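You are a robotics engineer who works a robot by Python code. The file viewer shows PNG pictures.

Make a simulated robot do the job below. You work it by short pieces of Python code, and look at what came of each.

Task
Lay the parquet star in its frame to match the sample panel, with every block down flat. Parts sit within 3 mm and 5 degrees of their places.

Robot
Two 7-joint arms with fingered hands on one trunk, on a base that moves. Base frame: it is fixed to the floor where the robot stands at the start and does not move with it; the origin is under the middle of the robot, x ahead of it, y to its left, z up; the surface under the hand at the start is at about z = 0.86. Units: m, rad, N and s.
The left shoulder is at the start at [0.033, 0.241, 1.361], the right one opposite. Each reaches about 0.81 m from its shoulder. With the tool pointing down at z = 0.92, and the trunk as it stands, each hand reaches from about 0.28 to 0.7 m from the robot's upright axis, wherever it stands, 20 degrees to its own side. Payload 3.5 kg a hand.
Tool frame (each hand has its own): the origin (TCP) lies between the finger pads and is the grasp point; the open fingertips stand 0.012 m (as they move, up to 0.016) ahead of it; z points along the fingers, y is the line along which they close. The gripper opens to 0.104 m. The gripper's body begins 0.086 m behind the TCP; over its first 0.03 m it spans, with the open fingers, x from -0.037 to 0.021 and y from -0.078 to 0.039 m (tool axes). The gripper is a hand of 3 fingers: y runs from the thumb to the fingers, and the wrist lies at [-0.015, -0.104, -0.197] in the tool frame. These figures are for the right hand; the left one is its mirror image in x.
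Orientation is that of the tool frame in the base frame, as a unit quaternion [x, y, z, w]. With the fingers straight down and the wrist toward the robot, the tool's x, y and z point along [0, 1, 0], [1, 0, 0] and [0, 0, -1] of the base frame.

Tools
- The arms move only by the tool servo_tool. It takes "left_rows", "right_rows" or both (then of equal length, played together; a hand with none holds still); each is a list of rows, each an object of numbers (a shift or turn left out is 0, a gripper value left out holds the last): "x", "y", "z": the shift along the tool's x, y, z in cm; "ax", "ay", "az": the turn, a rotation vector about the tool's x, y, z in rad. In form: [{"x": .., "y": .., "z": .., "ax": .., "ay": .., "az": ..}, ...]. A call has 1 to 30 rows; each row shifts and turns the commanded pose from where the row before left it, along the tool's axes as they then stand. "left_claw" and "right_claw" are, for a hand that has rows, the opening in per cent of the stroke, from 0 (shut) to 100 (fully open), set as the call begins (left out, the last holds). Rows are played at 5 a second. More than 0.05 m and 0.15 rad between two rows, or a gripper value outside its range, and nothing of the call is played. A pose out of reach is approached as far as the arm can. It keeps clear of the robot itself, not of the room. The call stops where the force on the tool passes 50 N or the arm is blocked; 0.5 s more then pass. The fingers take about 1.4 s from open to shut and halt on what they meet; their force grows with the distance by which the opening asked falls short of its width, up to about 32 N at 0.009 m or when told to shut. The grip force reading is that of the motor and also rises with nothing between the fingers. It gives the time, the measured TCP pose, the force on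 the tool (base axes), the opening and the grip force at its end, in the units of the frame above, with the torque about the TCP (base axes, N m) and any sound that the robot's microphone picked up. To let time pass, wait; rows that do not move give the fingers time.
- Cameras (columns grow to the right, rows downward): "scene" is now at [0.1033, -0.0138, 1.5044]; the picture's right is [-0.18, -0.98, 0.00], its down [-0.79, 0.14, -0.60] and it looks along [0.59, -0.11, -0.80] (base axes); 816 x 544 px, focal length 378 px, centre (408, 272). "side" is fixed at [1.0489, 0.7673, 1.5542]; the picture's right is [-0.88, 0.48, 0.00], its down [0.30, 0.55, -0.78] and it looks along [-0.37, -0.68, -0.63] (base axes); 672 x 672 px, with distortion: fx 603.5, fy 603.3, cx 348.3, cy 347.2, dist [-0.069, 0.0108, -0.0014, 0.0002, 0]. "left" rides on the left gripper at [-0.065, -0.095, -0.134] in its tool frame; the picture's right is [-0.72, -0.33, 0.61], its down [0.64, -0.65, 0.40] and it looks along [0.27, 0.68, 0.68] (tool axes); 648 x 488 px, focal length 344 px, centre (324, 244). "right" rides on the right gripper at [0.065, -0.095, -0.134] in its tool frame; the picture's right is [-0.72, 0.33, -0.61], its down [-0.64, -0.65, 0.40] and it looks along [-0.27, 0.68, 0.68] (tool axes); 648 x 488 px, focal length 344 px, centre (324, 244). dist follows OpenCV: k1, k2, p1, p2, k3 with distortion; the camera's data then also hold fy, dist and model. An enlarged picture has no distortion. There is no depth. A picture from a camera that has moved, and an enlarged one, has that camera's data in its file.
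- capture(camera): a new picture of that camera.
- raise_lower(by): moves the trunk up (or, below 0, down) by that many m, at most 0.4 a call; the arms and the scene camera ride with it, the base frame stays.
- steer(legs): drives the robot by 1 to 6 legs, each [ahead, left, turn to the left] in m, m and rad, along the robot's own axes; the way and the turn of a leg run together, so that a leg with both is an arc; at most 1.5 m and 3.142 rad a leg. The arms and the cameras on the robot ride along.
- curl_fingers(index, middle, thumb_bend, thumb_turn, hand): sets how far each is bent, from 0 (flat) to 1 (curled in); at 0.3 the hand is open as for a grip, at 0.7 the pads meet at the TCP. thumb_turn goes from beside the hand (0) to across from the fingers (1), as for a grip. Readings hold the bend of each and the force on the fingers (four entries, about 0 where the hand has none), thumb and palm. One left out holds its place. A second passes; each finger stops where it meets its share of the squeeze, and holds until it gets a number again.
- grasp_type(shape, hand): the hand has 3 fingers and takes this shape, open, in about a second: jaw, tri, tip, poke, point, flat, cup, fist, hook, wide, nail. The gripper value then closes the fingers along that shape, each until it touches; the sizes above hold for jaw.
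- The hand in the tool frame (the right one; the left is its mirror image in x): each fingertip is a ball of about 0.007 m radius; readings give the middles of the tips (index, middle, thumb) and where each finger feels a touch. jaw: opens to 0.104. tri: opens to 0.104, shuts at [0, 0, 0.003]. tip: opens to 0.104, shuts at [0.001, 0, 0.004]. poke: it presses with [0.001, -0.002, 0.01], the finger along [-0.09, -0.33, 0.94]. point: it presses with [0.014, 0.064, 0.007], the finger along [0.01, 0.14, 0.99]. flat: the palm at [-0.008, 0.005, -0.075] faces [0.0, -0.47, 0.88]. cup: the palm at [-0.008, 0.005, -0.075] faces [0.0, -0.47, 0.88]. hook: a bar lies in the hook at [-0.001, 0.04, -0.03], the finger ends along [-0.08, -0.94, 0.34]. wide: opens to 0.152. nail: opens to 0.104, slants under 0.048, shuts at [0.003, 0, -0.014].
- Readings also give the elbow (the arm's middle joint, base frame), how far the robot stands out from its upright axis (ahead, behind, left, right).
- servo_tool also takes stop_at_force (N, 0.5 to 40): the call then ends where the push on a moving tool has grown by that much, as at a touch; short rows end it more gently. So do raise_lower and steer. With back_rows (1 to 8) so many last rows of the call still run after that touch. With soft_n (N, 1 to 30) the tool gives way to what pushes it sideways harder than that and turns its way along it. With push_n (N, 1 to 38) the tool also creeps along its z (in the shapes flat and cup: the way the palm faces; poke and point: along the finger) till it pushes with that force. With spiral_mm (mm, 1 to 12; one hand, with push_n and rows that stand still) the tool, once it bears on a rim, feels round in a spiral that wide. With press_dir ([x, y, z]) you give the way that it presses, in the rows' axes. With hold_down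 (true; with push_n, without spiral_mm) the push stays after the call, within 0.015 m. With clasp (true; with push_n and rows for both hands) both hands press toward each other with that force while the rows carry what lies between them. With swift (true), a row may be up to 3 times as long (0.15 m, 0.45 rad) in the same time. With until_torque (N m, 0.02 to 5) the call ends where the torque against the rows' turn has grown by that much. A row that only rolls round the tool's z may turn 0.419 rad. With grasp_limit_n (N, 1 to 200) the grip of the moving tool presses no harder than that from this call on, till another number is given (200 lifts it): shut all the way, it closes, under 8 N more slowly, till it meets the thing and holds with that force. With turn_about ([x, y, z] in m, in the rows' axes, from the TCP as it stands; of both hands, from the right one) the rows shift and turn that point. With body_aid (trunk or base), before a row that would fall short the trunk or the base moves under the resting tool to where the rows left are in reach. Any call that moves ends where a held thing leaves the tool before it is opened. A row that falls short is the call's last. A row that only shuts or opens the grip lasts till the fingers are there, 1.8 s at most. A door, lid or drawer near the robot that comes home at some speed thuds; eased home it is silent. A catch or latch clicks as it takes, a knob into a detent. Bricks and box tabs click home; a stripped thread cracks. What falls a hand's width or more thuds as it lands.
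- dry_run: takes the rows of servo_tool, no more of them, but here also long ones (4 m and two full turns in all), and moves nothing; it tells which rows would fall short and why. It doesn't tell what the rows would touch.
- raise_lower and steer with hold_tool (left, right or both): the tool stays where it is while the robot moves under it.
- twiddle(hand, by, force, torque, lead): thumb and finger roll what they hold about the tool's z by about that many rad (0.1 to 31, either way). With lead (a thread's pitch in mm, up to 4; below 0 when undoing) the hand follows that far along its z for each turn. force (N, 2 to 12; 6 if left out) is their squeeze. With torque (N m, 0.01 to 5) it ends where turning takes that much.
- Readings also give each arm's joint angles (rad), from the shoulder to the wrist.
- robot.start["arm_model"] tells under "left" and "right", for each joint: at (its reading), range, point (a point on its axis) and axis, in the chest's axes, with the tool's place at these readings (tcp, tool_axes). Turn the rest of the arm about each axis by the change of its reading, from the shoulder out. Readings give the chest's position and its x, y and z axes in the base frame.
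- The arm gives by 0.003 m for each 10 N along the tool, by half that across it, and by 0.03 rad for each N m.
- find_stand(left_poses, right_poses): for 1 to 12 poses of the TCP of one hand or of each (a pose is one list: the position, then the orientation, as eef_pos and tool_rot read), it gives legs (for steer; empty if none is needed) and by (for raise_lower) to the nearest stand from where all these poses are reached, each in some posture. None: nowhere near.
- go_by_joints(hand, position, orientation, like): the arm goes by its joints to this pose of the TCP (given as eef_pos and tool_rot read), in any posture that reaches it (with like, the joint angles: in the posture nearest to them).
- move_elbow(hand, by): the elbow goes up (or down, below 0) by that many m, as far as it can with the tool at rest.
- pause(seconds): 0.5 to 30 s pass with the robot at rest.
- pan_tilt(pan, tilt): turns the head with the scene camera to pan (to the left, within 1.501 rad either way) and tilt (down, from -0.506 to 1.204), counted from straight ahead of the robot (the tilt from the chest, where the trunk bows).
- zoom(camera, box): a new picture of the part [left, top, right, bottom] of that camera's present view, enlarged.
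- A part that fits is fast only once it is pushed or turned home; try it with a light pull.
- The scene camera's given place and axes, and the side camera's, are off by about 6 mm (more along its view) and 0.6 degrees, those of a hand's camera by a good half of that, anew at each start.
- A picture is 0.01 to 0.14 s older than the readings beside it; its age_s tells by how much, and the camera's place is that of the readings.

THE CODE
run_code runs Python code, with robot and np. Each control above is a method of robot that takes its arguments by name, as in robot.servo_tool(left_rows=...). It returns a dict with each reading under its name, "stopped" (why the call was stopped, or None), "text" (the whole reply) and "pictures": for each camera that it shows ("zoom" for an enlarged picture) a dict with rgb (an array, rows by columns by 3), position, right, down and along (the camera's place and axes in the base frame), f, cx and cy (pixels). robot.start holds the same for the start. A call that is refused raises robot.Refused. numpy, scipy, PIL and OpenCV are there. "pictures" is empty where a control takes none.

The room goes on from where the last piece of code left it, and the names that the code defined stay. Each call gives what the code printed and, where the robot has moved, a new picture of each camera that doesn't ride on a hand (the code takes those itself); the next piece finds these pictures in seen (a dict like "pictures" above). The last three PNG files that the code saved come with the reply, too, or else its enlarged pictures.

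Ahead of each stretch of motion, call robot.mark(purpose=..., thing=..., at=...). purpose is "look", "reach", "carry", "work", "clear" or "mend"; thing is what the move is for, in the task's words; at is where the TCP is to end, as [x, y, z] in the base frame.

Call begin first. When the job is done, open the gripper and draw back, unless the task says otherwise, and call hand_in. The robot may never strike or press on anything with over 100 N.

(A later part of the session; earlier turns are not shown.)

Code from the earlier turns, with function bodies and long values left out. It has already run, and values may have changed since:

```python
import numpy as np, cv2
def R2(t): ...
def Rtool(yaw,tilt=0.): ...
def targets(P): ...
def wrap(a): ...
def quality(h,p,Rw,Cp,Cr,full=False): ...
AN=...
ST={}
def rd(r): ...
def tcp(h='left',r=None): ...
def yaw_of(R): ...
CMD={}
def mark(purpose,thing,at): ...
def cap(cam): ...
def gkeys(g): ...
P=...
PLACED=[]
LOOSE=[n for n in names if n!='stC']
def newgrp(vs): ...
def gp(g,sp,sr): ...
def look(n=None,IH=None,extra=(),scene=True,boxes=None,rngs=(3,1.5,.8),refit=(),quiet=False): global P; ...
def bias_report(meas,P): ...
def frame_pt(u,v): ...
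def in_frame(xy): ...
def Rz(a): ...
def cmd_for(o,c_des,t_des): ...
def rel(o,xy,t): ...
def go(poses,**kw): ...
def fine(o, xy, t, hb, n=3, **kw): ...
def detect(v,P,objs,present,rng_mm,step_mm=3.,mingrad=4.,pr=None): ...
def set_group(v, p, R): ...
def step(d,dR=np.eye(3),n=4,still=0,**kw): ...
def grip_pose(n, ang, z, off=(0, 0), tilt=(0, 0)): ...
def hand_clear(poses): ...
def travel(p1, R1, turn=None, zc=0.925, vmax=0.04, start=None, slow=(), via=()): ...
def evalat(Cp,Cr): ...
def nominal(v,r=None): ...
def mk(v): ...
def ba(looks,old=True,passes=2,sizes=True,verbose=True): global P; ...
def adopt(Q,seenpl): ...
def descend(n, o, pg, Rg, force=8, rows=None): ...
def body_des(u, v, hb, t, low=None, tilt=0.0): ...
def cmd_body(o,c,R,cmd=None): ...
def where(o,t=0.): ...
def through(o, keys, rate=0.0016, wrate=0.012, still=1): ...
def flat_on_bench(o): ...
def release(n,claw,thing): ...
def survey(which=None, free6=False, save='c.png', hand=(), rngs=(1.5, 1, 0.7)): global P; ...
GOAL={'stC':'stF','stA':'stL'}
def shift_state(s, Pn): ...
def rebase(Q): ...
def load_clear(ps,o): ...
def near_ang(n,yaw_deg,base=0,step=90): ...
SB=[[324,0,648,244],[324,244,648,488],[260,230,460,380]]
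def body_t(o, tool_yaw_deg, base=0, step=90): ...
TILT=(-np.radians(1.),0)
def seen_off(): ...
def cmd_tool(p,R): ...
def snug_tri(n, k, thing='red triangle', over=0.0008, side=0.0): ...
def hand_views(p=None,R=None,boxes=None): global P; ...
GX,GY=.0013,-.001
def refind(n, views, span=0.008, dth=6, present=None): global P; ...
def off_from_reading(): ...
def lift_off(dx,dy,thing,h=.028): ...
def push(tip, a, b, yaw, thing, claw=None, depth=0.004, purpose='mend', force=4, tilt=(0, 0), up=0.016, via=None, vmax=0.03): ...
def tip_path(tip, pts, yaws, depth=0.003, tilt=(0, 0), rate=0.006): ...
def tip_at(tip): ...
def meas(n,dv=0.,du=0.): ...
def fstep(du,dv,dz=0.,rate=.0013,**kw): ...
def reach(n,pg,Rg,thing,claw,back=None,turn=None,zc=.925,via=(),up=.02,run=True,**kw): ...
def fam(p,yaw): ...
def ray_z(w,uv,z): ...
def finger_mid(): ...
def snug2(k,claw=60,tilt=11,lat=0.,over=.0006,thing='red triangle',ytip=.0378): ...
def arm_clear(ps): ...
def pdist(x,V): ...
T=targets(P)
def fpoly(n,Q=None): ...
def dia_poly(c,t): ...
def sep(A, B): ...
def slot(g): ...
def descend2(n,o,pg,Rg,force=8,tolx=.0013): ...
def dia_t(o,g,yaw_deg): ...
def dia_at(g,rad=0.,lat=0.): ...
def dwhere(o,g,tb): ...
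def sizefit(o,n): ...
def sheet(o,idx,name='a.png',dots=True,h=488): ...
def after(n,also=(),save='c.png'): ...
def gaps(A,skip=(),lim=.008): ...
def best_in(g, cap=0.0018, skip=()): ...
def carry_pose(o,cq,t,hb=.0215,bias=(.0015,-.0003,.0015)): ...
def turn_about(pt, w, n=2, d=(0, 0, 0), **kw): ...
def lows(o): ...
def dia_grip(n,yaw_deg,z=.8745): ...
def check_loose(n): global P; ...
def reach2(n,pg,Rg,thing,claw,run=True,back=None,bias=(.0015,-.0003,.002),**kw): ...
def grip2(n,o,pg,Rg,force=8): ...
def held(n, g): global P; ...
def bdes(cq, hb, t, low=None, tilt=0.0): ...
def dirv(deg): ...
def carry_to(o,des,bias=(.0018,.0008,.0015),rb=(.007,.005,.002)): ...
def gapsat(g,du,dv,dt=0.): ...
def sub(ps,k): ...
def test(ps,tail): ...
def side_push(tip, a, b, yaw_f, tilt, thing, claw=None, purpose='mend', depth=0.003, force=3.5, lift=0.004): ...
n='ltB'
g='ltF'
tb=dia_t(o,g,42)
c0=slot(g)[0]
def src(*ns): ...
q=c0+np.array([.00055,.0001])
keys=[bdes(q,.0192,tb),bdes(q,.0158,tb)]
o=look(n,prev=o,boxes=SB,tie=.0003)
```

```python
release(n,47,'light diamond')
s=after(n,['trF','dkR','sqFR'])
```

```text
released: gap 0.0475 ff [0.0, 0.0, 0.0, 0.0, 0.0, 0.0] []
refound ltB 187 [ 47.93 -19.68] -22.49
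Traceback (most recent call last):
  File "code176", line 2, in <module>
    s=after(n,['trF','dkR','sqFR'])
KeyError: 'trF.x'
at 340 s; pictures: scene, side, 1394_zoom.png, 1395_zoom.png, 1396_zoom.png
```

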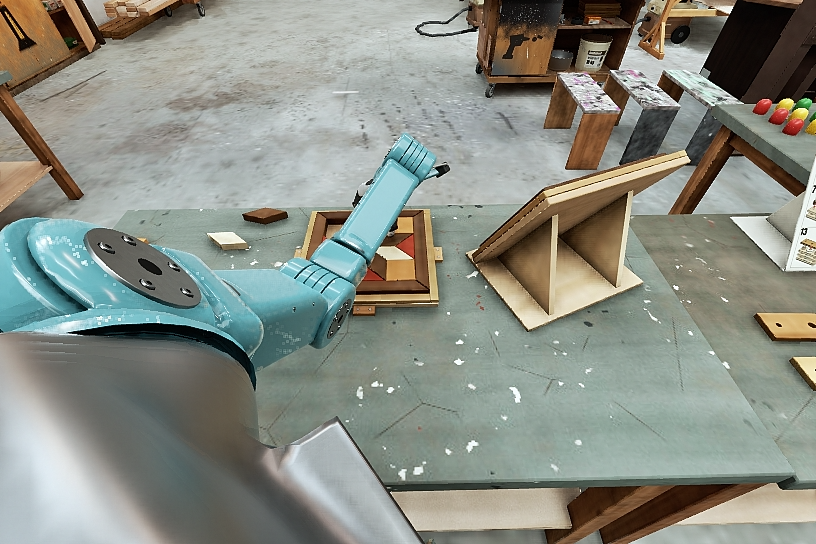

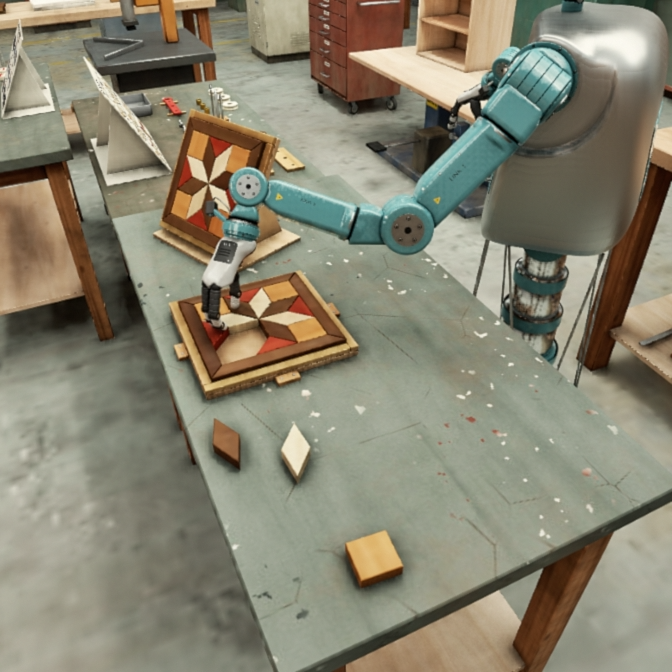

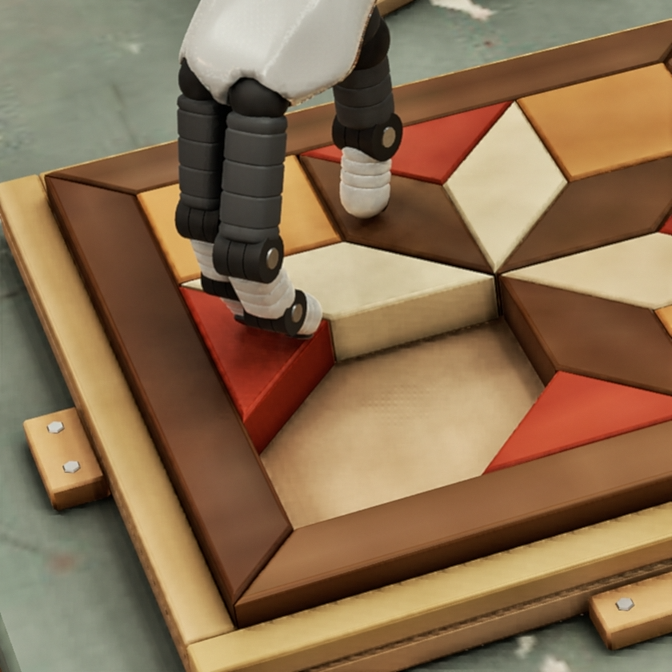

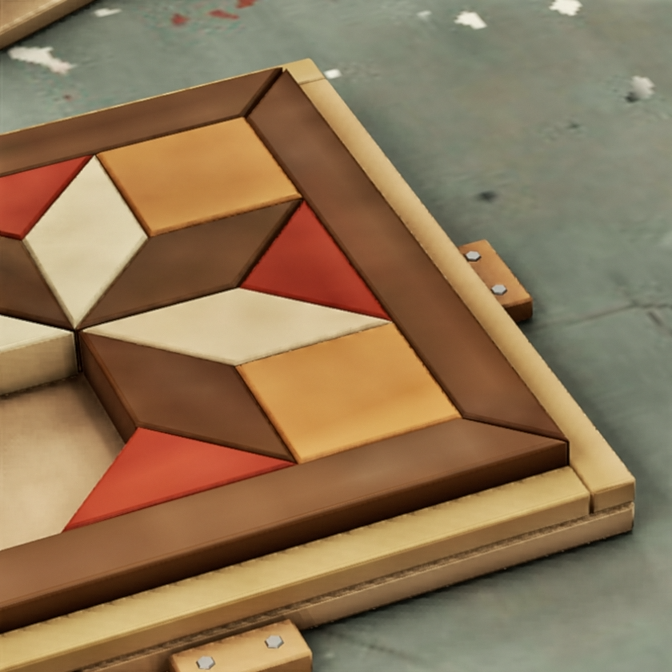

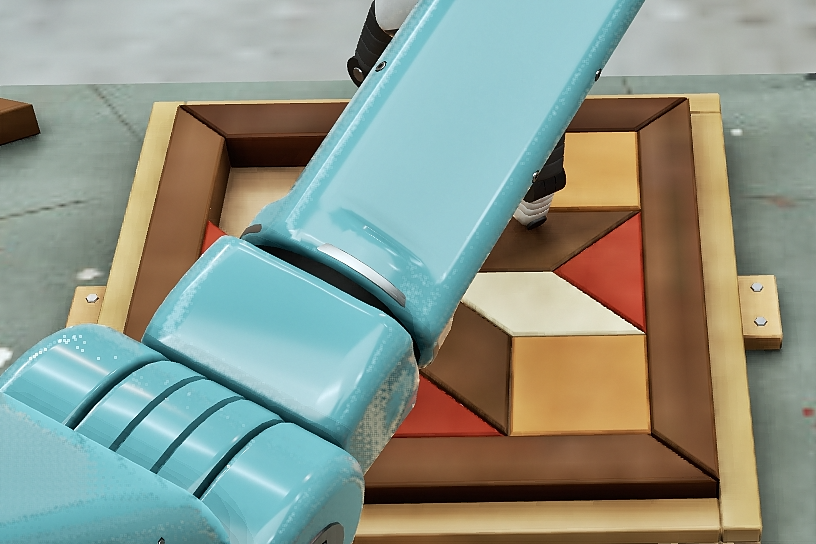

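```python
print(GOAL, PLACED, LOOSE)
s=after(n,['trA','dkD','sqB'])
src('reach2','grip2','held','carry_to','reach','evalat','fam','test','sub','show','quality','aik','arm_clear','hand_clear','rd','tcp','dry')
```

```text
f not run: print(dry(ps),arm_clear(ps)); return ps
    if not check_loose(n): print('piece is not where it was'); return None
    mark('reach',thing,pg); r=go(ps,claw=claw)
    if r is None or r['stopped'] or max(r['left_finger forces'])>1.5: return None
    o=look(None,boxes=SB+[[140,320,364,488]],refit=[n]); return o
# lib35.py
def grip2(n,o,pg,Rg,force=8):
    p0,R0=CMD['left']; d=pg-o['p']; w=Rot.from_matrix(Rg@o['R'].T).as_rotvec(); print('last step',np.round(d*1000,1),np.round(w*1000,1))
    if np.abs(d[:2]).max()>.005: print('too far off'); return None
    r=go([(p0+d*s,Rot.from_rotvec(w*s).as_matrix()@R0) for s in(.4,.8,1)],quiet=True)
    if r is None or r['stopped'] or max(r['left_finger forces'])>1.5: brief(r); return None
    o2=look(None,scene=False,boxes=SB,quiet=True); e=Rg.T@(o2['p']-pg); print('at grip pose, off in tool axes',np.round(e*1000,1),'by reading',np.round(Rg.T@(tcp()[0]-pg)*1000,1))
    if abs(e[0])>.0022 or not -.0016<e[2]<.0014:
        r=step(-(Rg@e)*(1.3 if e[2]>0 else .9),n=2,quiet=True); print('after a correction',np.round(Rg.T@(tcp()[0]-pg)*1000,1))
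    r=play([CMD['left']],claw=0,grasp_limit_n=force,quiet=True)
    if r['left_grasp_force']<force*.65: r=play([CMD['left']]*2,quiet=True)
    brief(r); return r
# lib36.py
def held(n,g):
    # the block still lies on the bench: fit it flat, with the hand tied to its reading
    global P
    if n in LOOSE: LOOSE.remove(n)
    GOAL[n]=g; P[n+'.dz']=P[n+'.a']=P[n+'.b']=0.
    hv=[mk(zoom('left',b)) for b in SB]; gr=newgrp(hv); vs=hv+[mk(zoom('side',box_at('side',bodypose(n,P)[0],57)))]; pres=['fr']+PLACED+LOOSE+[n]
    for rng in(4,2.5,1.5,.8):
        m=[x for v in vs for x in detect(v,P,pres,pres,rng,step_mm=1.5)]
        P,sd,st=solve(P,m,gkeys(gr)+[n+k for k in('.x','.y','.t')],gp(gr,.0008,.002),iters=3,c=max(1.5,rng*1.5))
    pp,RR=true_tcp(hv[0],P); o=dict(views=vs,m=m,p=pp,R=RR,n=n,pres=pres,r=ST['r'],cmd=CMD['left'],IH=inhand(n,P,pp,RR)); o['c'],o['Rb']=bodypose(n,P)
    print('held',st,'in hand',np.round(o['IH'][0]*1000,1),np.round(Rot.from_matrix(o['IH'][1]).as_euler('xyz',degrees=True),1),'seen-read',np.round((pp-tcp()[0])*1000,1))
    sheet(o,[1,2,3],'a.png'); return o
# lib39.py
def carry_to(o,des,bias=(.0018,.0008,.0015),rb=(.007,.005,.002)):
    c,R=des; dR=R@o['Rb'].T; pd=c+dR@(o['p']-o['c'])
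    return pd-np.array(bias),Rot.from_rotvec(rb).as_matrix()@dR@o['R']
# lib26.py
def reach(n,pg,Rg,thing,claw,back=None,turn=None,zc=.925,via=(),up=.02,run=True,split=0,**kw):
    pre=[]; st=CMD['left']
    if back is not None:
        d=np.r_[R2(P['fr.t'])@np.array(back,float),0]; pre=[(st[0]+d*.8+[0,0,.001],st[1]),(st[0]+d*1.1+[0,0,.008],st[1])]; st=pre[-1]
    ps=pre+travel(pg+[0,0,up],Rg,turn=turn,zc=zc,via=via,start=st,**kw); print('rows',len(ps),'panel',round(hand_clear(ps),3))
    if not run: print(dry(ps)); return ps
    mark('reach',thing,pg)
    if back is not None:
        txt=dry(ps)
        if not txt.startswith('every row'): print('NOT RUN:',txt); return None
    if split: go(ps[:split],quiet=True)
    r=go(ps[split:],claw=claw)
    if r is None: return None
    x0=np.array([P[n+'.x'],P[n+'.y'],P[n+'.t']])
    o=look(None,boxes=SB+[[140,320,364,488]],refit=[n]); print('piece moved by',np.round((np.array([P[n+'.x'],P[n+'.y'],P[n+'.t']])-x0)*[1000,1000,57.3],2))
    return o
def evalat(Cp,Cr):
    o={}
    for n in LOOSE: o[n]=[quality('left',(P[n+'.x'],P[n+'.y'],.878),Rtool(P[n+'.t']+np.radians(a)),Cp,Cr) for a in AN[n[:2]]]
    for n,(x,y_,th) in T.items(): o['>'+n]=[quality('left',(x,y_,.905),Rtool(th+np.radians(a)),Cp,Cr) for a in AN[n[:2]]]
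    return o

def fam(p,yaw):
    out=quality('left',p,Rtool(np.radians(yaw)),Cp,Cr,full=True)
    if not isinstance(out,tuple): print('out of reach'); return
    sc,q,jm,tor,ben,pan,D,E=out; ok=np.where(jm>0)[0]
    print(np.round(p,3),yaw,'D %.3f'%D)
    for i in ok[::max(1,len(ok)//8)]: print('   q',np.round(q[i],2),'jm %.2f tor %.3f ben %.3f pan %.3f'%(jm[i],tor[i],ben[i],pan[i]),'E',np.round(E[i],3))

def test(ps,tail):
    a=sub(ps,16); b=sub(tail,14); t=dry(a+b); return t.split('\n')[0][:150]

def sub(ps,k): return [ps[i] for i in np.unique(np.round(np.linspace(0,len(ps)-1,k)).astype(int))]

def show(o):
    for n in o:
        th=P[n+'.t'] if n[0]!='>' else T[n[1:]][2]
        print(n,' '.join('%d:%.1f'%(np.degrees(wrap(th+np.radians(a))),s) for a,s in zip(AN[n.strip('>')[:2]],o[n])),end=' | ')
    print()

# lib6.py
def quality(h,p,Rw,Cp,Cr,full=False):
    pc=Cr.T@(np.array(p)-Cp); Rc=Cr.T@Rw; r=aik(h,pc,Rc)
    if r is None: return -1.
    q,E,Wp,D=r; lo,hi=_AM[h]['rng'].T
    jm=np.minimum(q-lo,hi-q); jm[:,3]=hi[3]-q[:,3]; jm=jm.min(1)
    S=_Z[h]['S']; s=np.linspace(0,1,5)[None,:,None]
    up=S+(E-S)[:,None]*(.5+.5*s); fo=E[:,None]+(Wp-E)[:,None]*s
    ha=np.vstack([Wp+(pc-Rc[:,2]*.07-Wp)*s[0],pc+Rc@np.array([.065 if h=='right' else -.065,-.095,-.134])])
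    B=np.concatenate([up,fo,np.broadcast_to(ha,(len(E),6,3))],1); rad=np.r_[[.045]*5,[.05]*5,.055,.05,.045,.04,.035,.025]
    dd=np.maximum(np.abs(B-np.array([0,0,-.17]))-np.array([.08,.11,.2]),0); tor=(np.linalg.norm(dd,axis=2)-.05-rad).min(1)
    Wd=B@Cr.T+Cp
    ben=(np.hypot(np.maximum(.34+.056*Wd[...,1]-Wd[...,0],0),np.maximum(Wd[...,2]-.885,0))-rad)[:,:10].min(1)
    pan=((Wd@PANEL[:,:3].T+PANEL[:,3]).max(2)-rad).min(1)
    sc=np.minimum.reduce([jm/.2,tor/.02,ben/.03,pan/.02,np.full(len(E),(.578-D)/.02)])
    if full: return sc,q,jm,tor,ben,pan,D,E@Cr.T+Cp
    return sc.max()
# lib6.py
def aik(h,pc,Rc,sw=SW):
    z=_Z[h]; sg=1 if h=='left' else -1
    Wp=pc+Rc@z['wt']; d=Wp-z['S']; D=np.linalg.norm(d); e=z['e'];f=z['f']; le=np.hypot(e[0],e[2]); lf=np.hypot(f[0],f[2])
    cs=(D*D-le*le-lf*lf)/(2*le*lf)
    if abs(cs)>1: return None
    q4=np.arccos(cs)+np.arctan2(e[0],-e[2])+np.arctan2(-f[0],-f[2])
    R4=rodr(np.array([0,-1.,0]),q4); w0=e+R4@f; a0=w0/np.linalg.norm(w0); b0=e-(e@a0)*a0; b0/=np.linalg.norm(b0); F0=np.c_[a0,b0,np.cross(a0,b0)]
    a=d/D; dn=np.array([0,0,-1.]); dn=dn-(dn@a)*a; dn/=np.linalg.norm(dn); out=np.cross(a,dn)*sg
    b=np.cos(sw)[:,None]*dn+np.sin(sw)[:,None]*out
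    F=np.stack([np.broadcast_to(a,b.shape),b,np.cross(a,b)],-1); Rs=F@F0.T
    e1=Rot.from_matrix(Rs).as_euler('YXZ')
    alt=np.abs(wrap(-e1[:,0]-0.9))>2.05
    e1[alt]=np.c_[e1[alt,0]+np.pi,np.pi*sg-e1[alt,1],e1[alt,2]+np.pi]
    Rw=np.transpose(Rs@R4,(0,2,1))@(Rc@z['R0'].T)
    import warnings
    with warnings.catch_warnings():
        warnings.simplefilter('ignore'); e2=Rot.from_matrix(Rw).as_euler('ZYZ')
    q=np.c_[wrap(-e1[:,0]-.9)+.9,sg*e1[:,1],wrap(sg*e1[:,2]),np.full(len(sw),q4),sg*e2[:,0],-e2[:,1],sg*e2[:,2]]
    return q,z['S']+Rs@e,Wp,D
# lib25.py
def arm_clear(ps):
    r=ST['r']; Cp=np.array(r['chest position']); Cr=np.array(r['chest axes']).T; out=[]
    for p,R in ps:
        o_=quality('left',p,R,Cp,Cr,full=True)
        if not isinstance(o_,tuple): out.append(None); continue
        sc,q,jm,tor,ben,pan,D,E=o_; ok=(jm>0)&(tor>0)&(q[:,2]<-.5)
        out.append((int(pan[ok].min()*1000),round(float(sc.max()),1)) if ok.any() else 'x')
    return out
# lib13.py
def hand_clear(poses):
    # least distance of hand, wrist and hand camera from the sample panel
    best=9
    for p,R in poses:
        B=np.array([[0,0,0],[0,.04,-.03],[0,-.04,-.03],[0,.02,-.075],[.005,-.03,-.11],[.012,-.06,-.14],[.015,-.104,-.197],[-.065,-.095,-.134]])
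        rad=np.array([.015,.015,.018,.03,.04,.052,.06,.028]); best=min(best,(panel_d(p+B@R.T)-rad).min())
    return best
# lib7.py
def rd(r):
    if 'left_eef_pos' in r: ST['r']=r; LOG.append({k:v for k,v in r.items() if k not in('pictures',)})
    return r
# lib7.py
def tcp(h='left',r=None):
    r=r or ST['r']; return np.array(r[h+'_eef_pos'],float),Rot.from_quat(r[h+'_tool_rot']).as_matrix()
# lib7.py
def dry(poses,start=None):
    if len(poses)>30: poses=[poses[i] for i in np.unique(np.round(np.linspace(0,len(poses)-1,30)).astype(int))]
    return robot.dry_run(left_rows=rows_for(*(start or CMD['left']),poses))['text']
at 340 s; pictures: c.png
```

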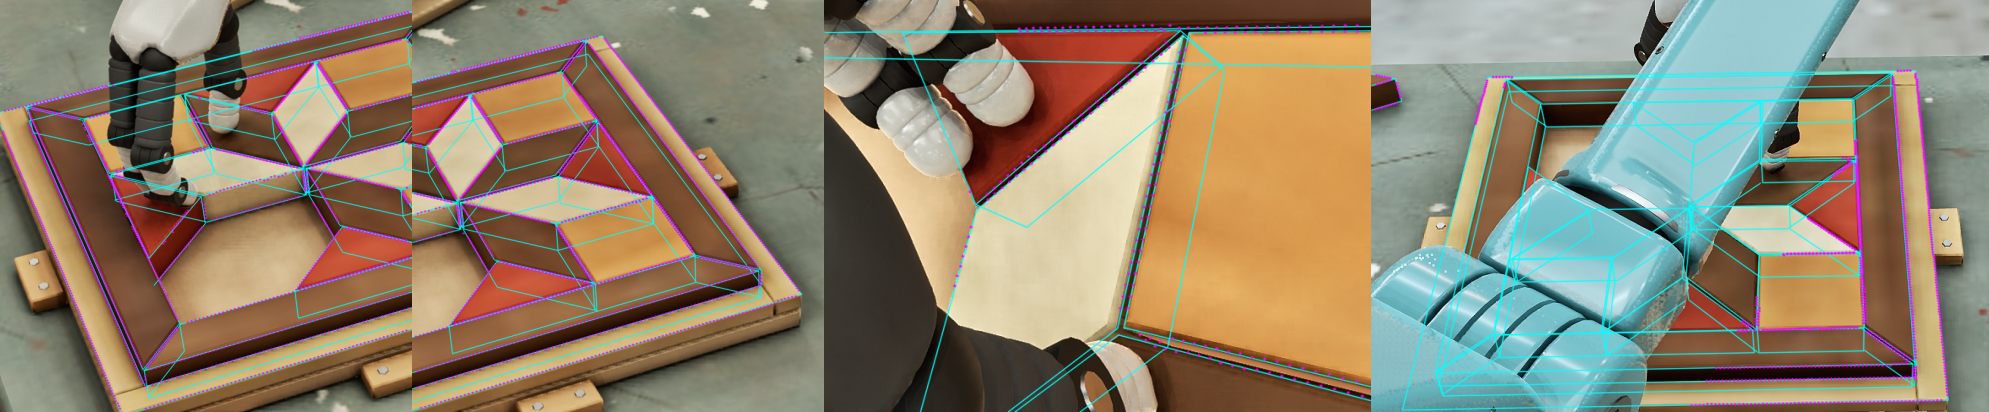

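```python
def offs():
    for k in PLACED:
        x,y,t=targets(P)[GOAL[k]]; per={'st':2*np.pi,'tr':2*np.pi,'sq':np.pi/2}.get(k[:2],np.pi)
        d=R2(P['fr.t']).T@np.array([P[k+'.x']-x,P[k+'.y']-y])*1000
        print(k,GOAL[k],np.round(d,2),'|%.2f|'%np.linalg.norm(d),'yaw %.2f'%np.degrees((P[k+'.t']-t+per/2)%per-per/2))
offs()
print(LOOSE,{k:np.round([P[k+'.x'],P[k+'.y'],np.degrees(P[k+'.t'])],4) for k in LOOSE})
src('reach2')
r=ST['r']; print({k:r[k] for k in r if k not in('pictures','text') and not k.startswith('right')})
print(list(T.keys()))
```

```text
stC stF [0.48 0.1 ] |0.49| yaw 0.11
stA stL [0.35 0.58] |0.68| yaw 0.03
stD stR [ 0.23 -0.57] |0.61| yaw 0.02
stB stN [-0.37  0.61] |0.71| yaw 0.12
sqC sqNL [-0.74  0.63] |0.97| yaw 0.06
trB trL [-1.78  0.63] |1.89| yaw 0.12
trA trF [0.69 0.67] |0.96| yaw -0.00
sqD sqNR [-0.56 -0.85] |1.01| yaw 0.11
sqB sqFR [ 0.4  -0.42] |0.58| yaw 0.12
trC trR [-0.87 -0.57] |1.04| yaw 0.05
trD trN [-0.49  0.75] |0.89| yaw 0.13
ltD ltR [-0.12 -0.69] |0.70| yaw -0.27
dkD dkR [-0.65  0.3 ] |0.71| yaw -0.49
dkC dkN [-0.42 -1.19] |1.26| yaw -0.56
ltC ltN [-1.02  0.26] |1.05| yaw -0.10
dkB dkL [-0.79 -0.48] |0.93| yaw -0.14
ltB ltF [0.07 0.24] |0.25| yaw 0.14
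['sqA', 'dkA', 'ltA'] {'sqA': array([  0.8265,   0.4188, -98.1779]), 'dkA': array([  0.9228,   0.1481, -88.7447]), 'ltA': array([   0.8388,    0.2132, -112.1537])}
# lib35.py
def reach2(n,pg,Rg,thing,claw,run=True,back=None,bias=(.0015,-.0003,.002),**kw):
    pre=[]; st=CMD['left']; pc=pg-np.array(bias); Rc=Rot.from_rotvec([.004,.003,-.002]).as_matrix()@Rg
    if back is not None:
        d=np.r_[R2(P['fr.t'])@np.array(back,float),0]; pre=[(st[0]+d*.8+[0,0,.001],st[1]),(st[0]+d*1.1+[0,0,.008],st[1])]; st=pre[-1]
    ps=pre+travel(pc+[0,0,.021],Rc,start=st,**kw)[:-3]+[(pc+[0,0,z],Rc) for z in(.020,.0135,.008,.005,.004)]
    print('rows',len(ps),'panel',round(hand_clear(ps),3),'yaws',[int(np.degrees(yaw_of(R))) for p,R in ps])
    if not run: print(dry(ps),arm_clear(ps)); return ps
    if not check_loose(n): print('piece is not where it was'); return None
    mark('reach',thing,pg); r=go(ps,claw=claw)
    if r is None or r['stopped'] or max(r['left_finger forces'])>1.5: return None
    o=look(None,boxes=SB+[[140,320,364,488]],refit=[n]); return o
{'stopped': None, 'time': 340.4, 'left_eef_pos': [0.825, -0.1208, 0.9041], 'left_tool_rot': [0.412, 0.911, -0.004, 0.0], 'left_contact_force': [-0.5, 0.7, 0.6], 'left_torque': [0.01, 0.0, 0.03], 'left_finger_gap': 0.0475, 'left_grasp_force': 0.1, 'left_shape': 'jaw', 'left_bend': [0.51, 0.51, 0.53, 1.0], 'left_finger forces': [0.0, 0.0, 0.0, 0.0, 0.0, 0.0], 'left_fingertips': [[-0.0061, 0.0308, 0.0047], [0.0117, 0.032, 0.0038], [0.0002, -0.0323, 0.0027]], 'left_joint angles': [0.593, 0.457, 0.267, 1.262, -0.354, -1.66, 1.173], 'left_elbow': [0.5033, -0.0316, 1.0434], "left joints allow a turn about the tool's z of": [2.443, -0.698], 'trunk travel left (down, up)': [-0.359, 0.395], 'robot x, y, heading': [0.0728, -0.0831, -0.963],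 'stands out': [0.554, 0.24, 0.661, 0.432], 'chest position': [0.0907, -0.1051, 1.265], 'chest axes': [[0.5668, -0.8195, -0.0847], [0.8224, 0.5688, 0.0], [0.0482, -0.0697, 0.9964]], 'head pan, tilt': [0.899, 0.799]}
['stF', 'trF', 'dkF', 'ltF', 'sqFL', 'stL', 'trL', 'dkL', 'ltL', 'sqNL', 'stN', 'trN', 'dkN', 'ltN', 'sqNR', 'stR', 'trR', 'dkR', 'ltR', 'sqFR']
at 340 s; pictures: none, as the robot has not moved
```

```python
r=ST['r']; Cp0=np.array(r['chest position']); Cr0=np.array(r['chest axes']).T; B0=np.array(r['robot x, y, heading'])
T=targets(P)
need={'sqA':((P['sqA.x'],P['sqA.y'],.876),-8),'sqAh':((P['sqA.x'],P['sqA.y'],.925),-8),'sqFL':((*T['sqFL'][:2],.905),-3),
      'dkA':((P['dkA.x'],P['dkA.y'],.876),23.7),'dkA2':((P['dkA.x'],P['dkA.y'],.876),-21.3),'dkF':((*T['dkF'][:2],.905),-48),'dkF2':((*T['dkF'][:2],.905),-93),
      'ltA':((P['ltA.x'],P['ltA.y'],.876),0),'ltA2':((P['ltA.x'],P['ltA.y'],.876),-45),'ltL':((*T['ltL'][:2],.905),-3),'ltL2':((*T['ltL'][:2],.905),42)}
print(AN, {k:np.round([T[k][0],T[k][1],np.degrees(T[k][2])],3) for k in('sqFL','dkF','ltL')})
for dx,dy,dh in [(0,0,0),(0,.08,0),(0,.11,0),(0,.14,0),(0,.17,0),(0,.2,0),(0.01,.14,0),(0.01,.11,5),(0,.08,10),(0,.11,10),(0,.14,10),(0,.05,20),(0,.08,20),(0,.11,20)]:
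    Rr=Rz(np.radians(dh)); b=np.r_[B0[:2],0]; Cp=b+[dx,dy,0]+Rr@(Cp0-b); Cr=Rr@Cr0
    print((dx,dy,dh),' '.join('%s %.1f'%(k,quality('left',p,Rtool(np.radians(y)),Cp,Cr)) for k,(p,y) in need.items()))
```

```text
{'sq': [0, 90, 180, 270], 'st': [90, -90], 'dk': [67.5, 112.5, -67.5, -112.5], 'lt': [67.5, 112.5, -67.5, -112.5], 'tr': [90, -67.5, -112.5]} {'sqFL': array([ 0.844, -0.029, -3.117]), 'dkF': array([ 0.822, -0.076, 19.383]), 'ltL': array([ 7.9600e-01, -4.6000e-02,  6.4383e+01])}
(0, 0, 0) sqA -1.0 sqAh -1.0 sqFL 5.2 dkA 0.7 dkA2 -1.0 dkF 4.4 dkF2 0.6 ltA 2.9 ltA2 -1.0 ltL 4.1 ltL2 3.1
(0, 0.08, 0) sqA -1.0 sqAh 0.4 sqFL 4.9 dkA 1.1 dkA2 0.2 dkF 4.0 dkF2 0.4 ltA 4.3 ltA2 1.4 ltL 4.4 ltL2 2.9
(0, 0.11, 0) sqA 0.6 sqAh 1.3 sqFL 4.5 dkA 1.2 dkA2 0.4 dkF 3.7 dkF2 0.2 ltA 4.4 ltA2 1.9 ltL 4.7 ltL2 2.9
(0, 0.14, 0) sqA 1.4 sqAh 2.1 sqFL 4.0 dkA 1.1 dkA2 0.6 dkF 3.3 dkF2 -0.1 ltA 4.6 ltA2 2.3 ltL 4.8 ltL2 3.0
(0, 0.17, 0) sqA 2.2 sqAh 2.9 sqFL 3.5 dkA 1.0 dkA2 0.7 dkF 2.9 dkF2 -1.0 ltA 4.6 ltA2 2.7 ltL 4.5 ltL2 2.6
(0, 0.2, 0) sqA 2.9 sqAh 3.6 sqFL 2.9 dkA 0.8 dkA2 0.7 dkF 2.3 dkF2 -1.0 ltA 4.6 ltA2 3.0 ltL 4.5 ltL2 1.7
(0.01, 0.14, 0) sqA 1.8 sqAh 2.5 sqFL 4.5 dkA 1.6 dkA2 1.1 dkF 3.8 dkF2 0.4 ltA 4.4 ltA2 2.8 ltL 4.7 ltL2 2.9
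(0.01, 0.11, 5) sqA 1.1 sqAh 1.9 sqFL 4.2 dkA 1.2 dkA2 0.6 dkF 3.5 dkF2 0.0 ltA 4.6 ltA2 2.2 ltL 4.6 ltL2 2.9
(0, 0.08, 10) sqA -0.0 sqAh 0.7 sqFL 3.5 dkA 0.2 dkA2 -1.0 dkF 2.7 dkF2 -1.0 ltA 3.8 ltA2 1.1 ltL 4.8 ltL2 3.0
(0, 0.11, 10) sqA 0.8 sqAh 1.5 sqFL 3.0 dkA 0.1 dkA2 -1.0 dkF 2.3 dkF2 -1.0 ltA 4.0 ltA2 1.5 ltL 4.7 ltL2 2.4
(0, 0.14, 10) sqA 1.5 sqAh 2.3 sqFL 2.5 dkA -0.0 dkA2 -1.0 dkF 1.8 dkF2 -1.0 ltA 4.2 ltA2 1.8 ltL 4.2 ltL2 1.6
(0, 0.05, 20) sqA -1.0 sqAh -1.0 sqFL 2.2 dkA -1.0 dkA2 -1.0 dkF 1.4 dkF2 -1.0 ltA 2.6 ltA2 -0.1 ltL 4.1 ltL2 1.9
(0, 0.08, 20) sqA -0.2 sqAh 0.5 sqFL 1.7 dkA -1.0 dkA2 -1.0 dkF 1.0 dkF2 -1.0 ltA 2.8 ltA2 0.3 ltL 3.6 ltL2 1.2
(0, 0.11, 20) sqA 0.5 sqAh 1.2 sqFL 1.2 dkA -1.0 dkA2 -1.0 dkF 0.6 dkF2 -1.0 ltA 3.0 ltA2 0.6 ltL 3.0 ltL2 0.4
at 340 s; pictures: none, as the robot has not moved
```

```python
p0,R0=CMD['left']
mark('clear','light diamond',p0+[0,0,.032])
r=go([(p0+[0,0,z],R0) for z in(.006,.018,.032)])
if r is not None and not r['stopped']:
    h=B0[2]; d=np.array([.007,.15]); leg=[float(d@[np.cos(h),np.sin(h)]),float(d@[-np.sin(h),np.cos(h)]),0.]
    mark('reach','square block',tcp()[0]+np.r_[d,0])
    before=tcp(); cmd_before=CMD['left']
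    r=rd(robot.steer(legs=[leg])); print(r['text'][:900]); print(before[0],tcp()[0],r['robot x, y, heading'])
```

```text
t 341.4 stop None p [ 0.8248 -0.1205  0.9386] yaw 41.22 err [ 2.01 -0.36  4.16] [-8.1 -7.3 -6.6] F [-0.3, 0.5, -0.4] gap 0.0477 grip 0.1 ff [0.0, 0.0, 0.0, 0.0, 0.1, 0.0] 
   tips [[-0.0065, 0.0316, 0.0044], [0.0117, 0.032, 0.0038], [0.0002, -0.0323, 0.0027]] q [0.625, 0.476, 0.267, 1.325, -0.356, -1.742, 1.124] elbow [0.5087, -0.0348, 1.0496]
    ["left joints allow a turn about the tool's z of: [2.443, -0.873]"]
time: 343.1
left_eef_pos: [0.83, 0.0258, 0.9382]
left_tool_rot: [0.415, 0.91, -0.004, 0.001]
left_contact_force: [0.6, 0.6, 0.3]
left_torque: [0.0, 0.0, 0.0]
left_finger_gap: 0.0477
left_grasp_force: 0.1
left_shape: jaw
left_bend: [0.51, 0.51, 0.53, 1.0]
left_finger forces: [0.0, 0.0, 0.1, 0.0, 0.0, 0.0]
left_fingertips: [[-0.0065, 0.0316, 0.0044], [0.0117, 0.032, 0.0038], [0.0002, -0.0323, 0.0027]]
left_joint angles: [0.625, 0.476, 0.267, 1.325, -0.354, -1.742, 1.124]
left_elbow: [0.5152, 0.1112, 1.0517]
right_eef_pos: [-0.0488, -0.4204, 0.9533]
right_tool_rot: [0.997, 0.074, -0.003, -0.003]
right_contact_force: [0.1, -0.1, 0.1]
right_torque: [0.02, -0.01, -0.01]
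right_finger_gap: 0.1035
right_grasp_force: 0.2
right_shape: jaw
right_bend: [0.3, 0.3, 0.3, 0.97]
right_finger forces: [0.0, 0.1, 0.0, 0.1, 0.0, 0.0]
right_fingertips: [[0.006, 0.0583, 0.0031], [-0.011, 0.0591, 0.0037], [-0.00
[ 0.8248 -0.1205  0.9386] [0.83   0.0258 0.9382] [0.0767, 0.069, -0.966]
at 343 s; pictures: scene, side
```

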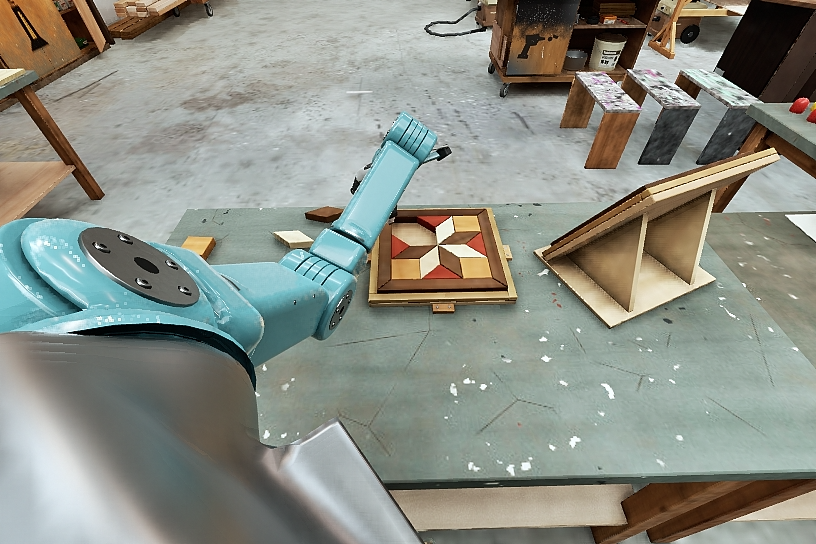

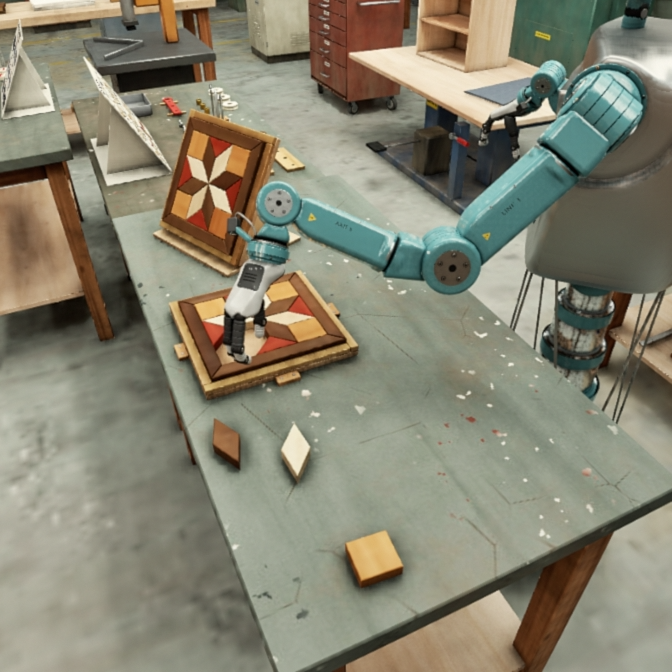

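```python
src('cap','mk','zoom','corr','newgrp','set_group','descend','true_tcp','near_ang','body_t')
pb,Rb_=before; pa,Ra_=tcp(); dR=Rz(wrap(yaw_of(Ra_)-yaw_of(Rb_)))
CMD['left']=(pa+dR@(cmd_before[0]-pb),dR@cmd_before[1]); CMD['right']=tcp('right')
print(CMD['left'][0], ST.keys(), TILT, GX, GY)
```

```text
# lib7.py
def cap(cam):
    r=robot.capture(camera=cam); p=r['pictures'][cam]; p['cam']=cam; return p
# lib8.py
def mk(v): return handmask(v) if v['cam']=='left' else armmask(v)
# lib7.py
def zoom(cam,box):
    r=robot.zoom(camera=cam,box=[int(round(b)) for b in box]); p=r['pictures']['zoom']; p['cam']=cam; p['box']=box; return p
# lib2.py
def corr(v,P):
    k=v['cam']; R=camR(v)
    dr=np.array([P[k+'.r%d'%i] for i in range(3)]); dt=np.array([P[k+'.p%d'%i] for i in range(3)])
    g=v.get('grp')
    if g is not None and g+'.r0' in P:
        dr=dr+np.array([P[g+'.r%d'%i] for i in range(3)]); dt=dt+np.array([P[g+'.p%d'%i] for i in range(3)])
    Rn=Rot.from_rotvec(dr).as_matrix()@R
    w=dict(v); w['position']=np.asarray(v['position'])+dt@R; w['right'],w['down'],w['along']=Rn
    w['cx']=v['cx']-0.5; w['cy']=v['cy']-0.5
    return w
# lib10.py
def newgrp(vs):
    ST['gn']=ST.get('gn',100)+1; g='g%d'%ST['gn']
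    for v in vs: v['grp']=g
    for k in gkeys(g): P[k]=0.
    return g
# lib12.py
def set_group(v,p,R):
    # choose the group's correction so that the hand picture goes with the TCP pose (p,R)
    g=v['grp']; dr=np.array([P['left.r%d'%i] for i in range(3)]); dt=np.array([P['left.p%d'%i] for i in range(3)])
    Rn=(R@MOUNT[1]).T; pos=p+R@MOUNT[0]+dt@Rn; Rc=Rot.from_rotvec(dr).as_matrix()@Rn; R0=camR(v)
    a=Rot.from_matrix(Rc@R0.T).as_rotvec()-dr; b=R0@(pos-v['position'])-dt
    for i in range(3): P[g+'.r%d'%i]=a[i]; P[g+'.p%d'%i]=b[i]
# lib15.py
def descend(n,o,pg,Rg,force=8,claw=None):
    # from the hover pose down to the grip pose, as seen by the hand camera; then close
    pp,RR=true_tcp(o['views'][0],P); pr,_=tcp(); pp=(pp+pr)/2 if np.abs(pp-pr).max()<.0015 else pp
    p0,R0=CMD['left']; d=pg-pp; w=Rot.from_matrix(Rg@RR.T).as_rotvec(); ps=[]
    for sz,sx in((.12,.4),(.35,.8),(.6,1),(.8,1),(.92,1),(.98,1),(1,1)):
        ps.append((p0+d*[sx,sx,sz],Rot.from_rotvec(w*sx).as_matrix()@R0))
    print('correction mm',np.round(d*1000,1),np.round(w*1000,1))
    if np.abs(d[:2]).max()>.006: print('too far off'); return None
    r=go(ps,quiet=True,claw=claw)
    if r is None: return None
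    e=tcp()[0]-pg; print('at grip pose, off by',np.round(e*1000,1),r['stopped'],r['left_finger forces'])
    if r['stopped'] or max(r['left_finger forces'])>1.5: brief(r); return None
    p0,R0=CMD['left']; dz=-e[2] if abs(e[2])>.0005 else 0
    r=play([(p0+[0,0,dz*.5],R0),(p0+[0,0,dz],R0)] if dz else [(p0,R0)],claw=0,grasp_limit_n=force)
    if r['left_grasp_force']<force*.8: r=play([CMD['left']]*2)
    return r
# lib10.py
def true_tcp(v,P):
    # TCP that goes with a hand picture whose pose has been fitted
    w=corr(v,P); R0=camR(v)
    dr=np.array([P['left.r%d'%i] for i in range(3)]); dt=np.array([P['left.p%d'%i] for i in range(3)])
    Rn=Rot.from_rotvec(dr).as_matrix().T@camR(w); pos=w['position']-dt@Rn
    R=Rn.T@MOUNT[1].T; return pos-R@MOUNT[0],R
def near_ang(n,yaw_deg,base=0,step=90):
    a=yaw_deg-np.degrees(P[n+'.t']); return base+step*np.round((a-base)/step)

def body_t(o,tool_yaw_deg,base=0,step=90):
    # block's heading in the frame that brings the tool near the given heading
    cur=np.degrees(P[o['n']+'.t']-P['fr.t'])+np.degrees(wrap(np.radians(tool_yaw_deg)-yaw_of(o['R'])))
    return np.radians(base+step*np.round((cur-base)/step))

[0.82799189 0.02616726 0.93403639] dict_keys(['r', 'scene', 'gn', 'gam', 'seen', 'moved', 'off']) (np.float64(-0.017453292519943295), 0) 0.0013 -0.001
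at 343 s; pictures: none, as the robot has not moved
```

```python
ST['scene']=cap('scene')
o=look(None,boxes=[[324,0,648,244],[324,244,648,488],[250,190,470,356],[140,320,364,488]])
for v in o['views']:
    if v['cam']=='scene': print('scene grp',np.round([P[k]*1000 for k in gkeys(v['grp'])],2))
sheet(o,[1,2,4,5],'a.png',h=400)
s=survey(['ltB','trA','trB','dkB','dkD','sqB','stC','stA'],save=None)
n='sqA'; check_loose(n)
pg,Rg=grip_pose(n,near_ang(n,-8),.8747,tilt=TILT); print(pg,np.degrees(yaw_of(Rg)))
ps=reach2(n,pg,Rg,'square block',67,run=False,r1=.025,bias=(.001,0,0),r0=.005)
pt=np.r_[T['sqFL'][:2],.905]; Rt=Rtool(np.radians(-3))
tail=travel(pt,Rt,start=(pg,Rg)); print(test(ps,tail))
```

```text
fit (3160, 0.13712701143163747) tcp seen [0.8305 0.0252 0.9379] seen-read [ 0.5 -0.6 -0.3] seen-cmd [ 2.52 -1.01  3.83] [-8.2 -7.4 -5.6] sd [1.08 1.39 0.88 0.32 0.27 0.34]
scene grp [ 0.26 -0.38  0.14 -0.11 -0.25 -0.42]
survey (5105, 0.13645306011123545)
   ltB ltF off [0.06 0.07] yaw -0.28 sd [0.21 0.14]
   trA trF off [ 0.32 -0.13] yaw 0.25 sd [0.12 0.18]
   trB trL off [-1.65  0.82] yaw 0.39 sd [0.12 0.1 ]
   dkB dkL off [-0.71 -0.68] yaw -0.18 sd [0.09 0.16]
   dkD dkR off [-0.58  0.71] yaw -0.80 sd [0.16 0.27]
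   sqB sqFR off [ 0.3  -0.79] yaw -0.03 sd [0.14 0.11]
   stC stF off [0.41 0.05] yaw 0.10 sd [0.06 0.24]
   stA stL off [0.2  0.51] yaw -0.01 sd [0.18 0.06]
sqA side check (162, 0.06720175728584794) [-0.   -0.01  0.03]
[0.82722681 0.41737263 0.87821692] -8.17787298298567
rows 17 panel 0.175 yaws [40, 38, 34, 29, 23, 17, 12, 6, 1, -3, -7, -8, -8, -8, -8, -8, -8]
every row is in reach
left fingertips at the last pose, as now bent (base frame): [[0.862, 0.405, 0.88], [0.865, 0.423, 0.88], [0.8, 0.421, 0.879]] [(177, 3.0), (200, 3.2), (241, 3.3), (283, 3.7), (327, 4.4), (372, 4.1), (418, 3.7), (464, 3.8), (510, 4.0), (555, 4.0), (598, 3.2), (612, 2.5), (614, 2.3), (613, 2.2), (613, 2.1), (612, 2.0), (612, 2.0)]
every row is in reach
at 343 s; pictures: scene, side, a.png
```

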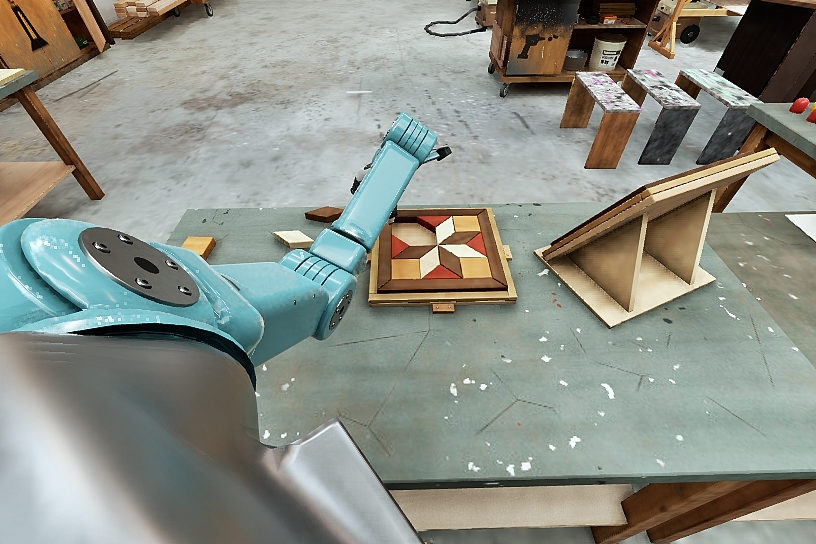

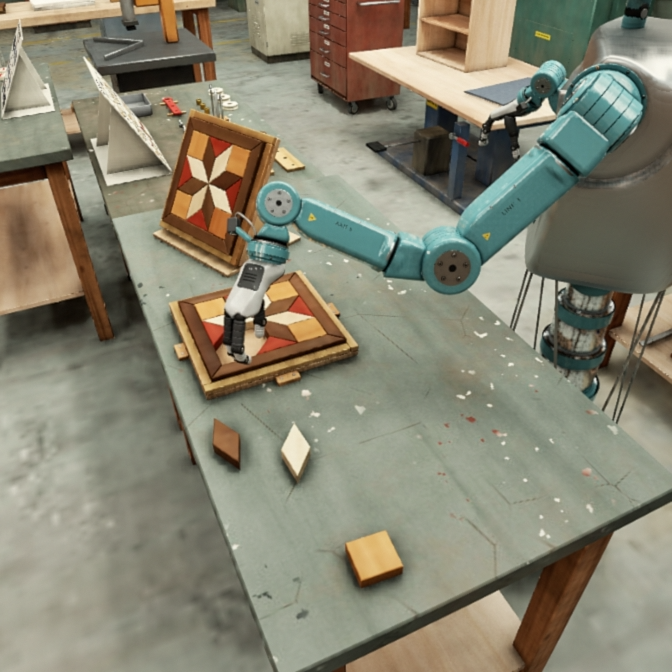

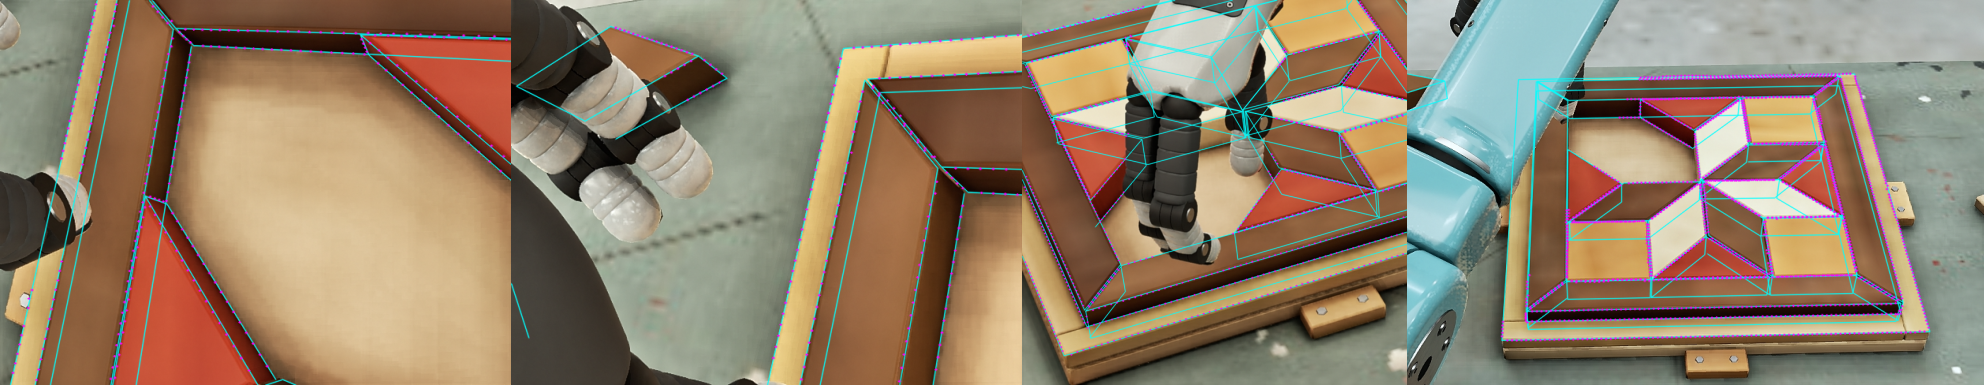

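```python
hv=hand_views(boxes=[[324,0,648,244],[324,244,648,488],[424,120,648,290],[250,190,470,356]])
s=survey(['ltB','trA','trB','dkB','dkD','sqB','stC','stA'],hand=hv,save=None)
sheet(s,[3,4,5],'b.png',h=480)
for k in('trA','trB','stC','stA','ltB','dkB'): print(k,np.round(fpoly(k)*1000,1).tolist())
o=reach2(n,pg,Rg,'square block',67,r1=.025,bias=(.001,0,0),r0=.005)
if o: sheet(o,[0,1,2,4],'a.png',h=400)
```

```text
survey (6192, 0.1279012678772552)
   ltB ltF off [0.08 0.08] yaw -0.29 sd [0.21 0.14]
   trA trF off [0.48 0.12] yaw 0.05 sd [0.1  0.14]
   trB trL off [-1.82  0.7 ] yaw 0.18 sd [0.11 0.09]
   dkB dkL off [-0.7  -0.68] yaw -0.17 sd [0.09 0.16]
   dkD dkR off [-0.57  0.72] yaw -0.80 sd [0.16 0.27]
   sqB sqFR off [ 0.31 -0.78] yaw -0.04 sd [0.14 0.11]
   stC stF off [0.42 0.23] yaw 0.11 sd [0.05 0.16]
   stA stL off [0.18 0.49] yaw -0.04 sd [0.16 0.05]
trA [[95.8, 39.1], [56.9, 0.1], [95.9, -38.8]]
trB [[-40.8, 96.0], [-1.7, 57.1], [37.1, 96.2]]
stC [[121.4, 121.1], [96.2, 95.8], [96.5, -95.4], [121.9, -120.6]]
stA [[-120.7, 121.8], [-95.4, 96.5], [95.7, 96.4], [121.1, 121.6]]
ltB [[95.0, -39.5], [56.1, -0.2], [0.8, 0.1], [39.7, -39.2]]
dkB [[-1.1, -0.1], [-0.9, 55.2], [-39.9, 94.4], [-40.1, 39.1]]
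rows 17 panel 0.175 yaws [40, 38, 34, 29, 23, 17, 12, 6, 1, -3, -7, -8, -8, -8, -8, -8, -8]
sqA side check (162, 0.07078094289364453) [-0.   -0.02  0.03]
t 346.7 stop None p [0.8309 0.4156 0.8822] yaw -8.44 err [ 4.67 -1.77 -0.02] [-5.7 -5.3 -2.5] F [0.2, 0.0, 0.1] gap 0.0677 grip 0.1 ff [0.0, 0.1, 0.0, 0.0, 0.1, 0.0] 
   tips [[-0.0056, 0.0421, 0.004], [0.0108, 0.0422, 0.0046], [-0.0003, -0.0416, 0.0031]] q [-0.267, 0.792, 1.293, 0.967, 0.873, -1.065, -0.546] elbow [0.4655, 0.3442, 1.0798]
    ["left joints allow a turn about the tool's z of: [0.349, -1.92]"]
fit (2243, 0.14789571473175067) tcp seen [0.831  0.4152 0.8826] seen-read [ 0.1 -0.4  0.4] seen-cmd [ 4.82 -2.13  0.34] [-6.1 -5.3 -1.5] sd [1.9  1.83 1.13 0.35 0.38 0.41]
at 347 s; pictures: scene, side, b.png, a.png
```

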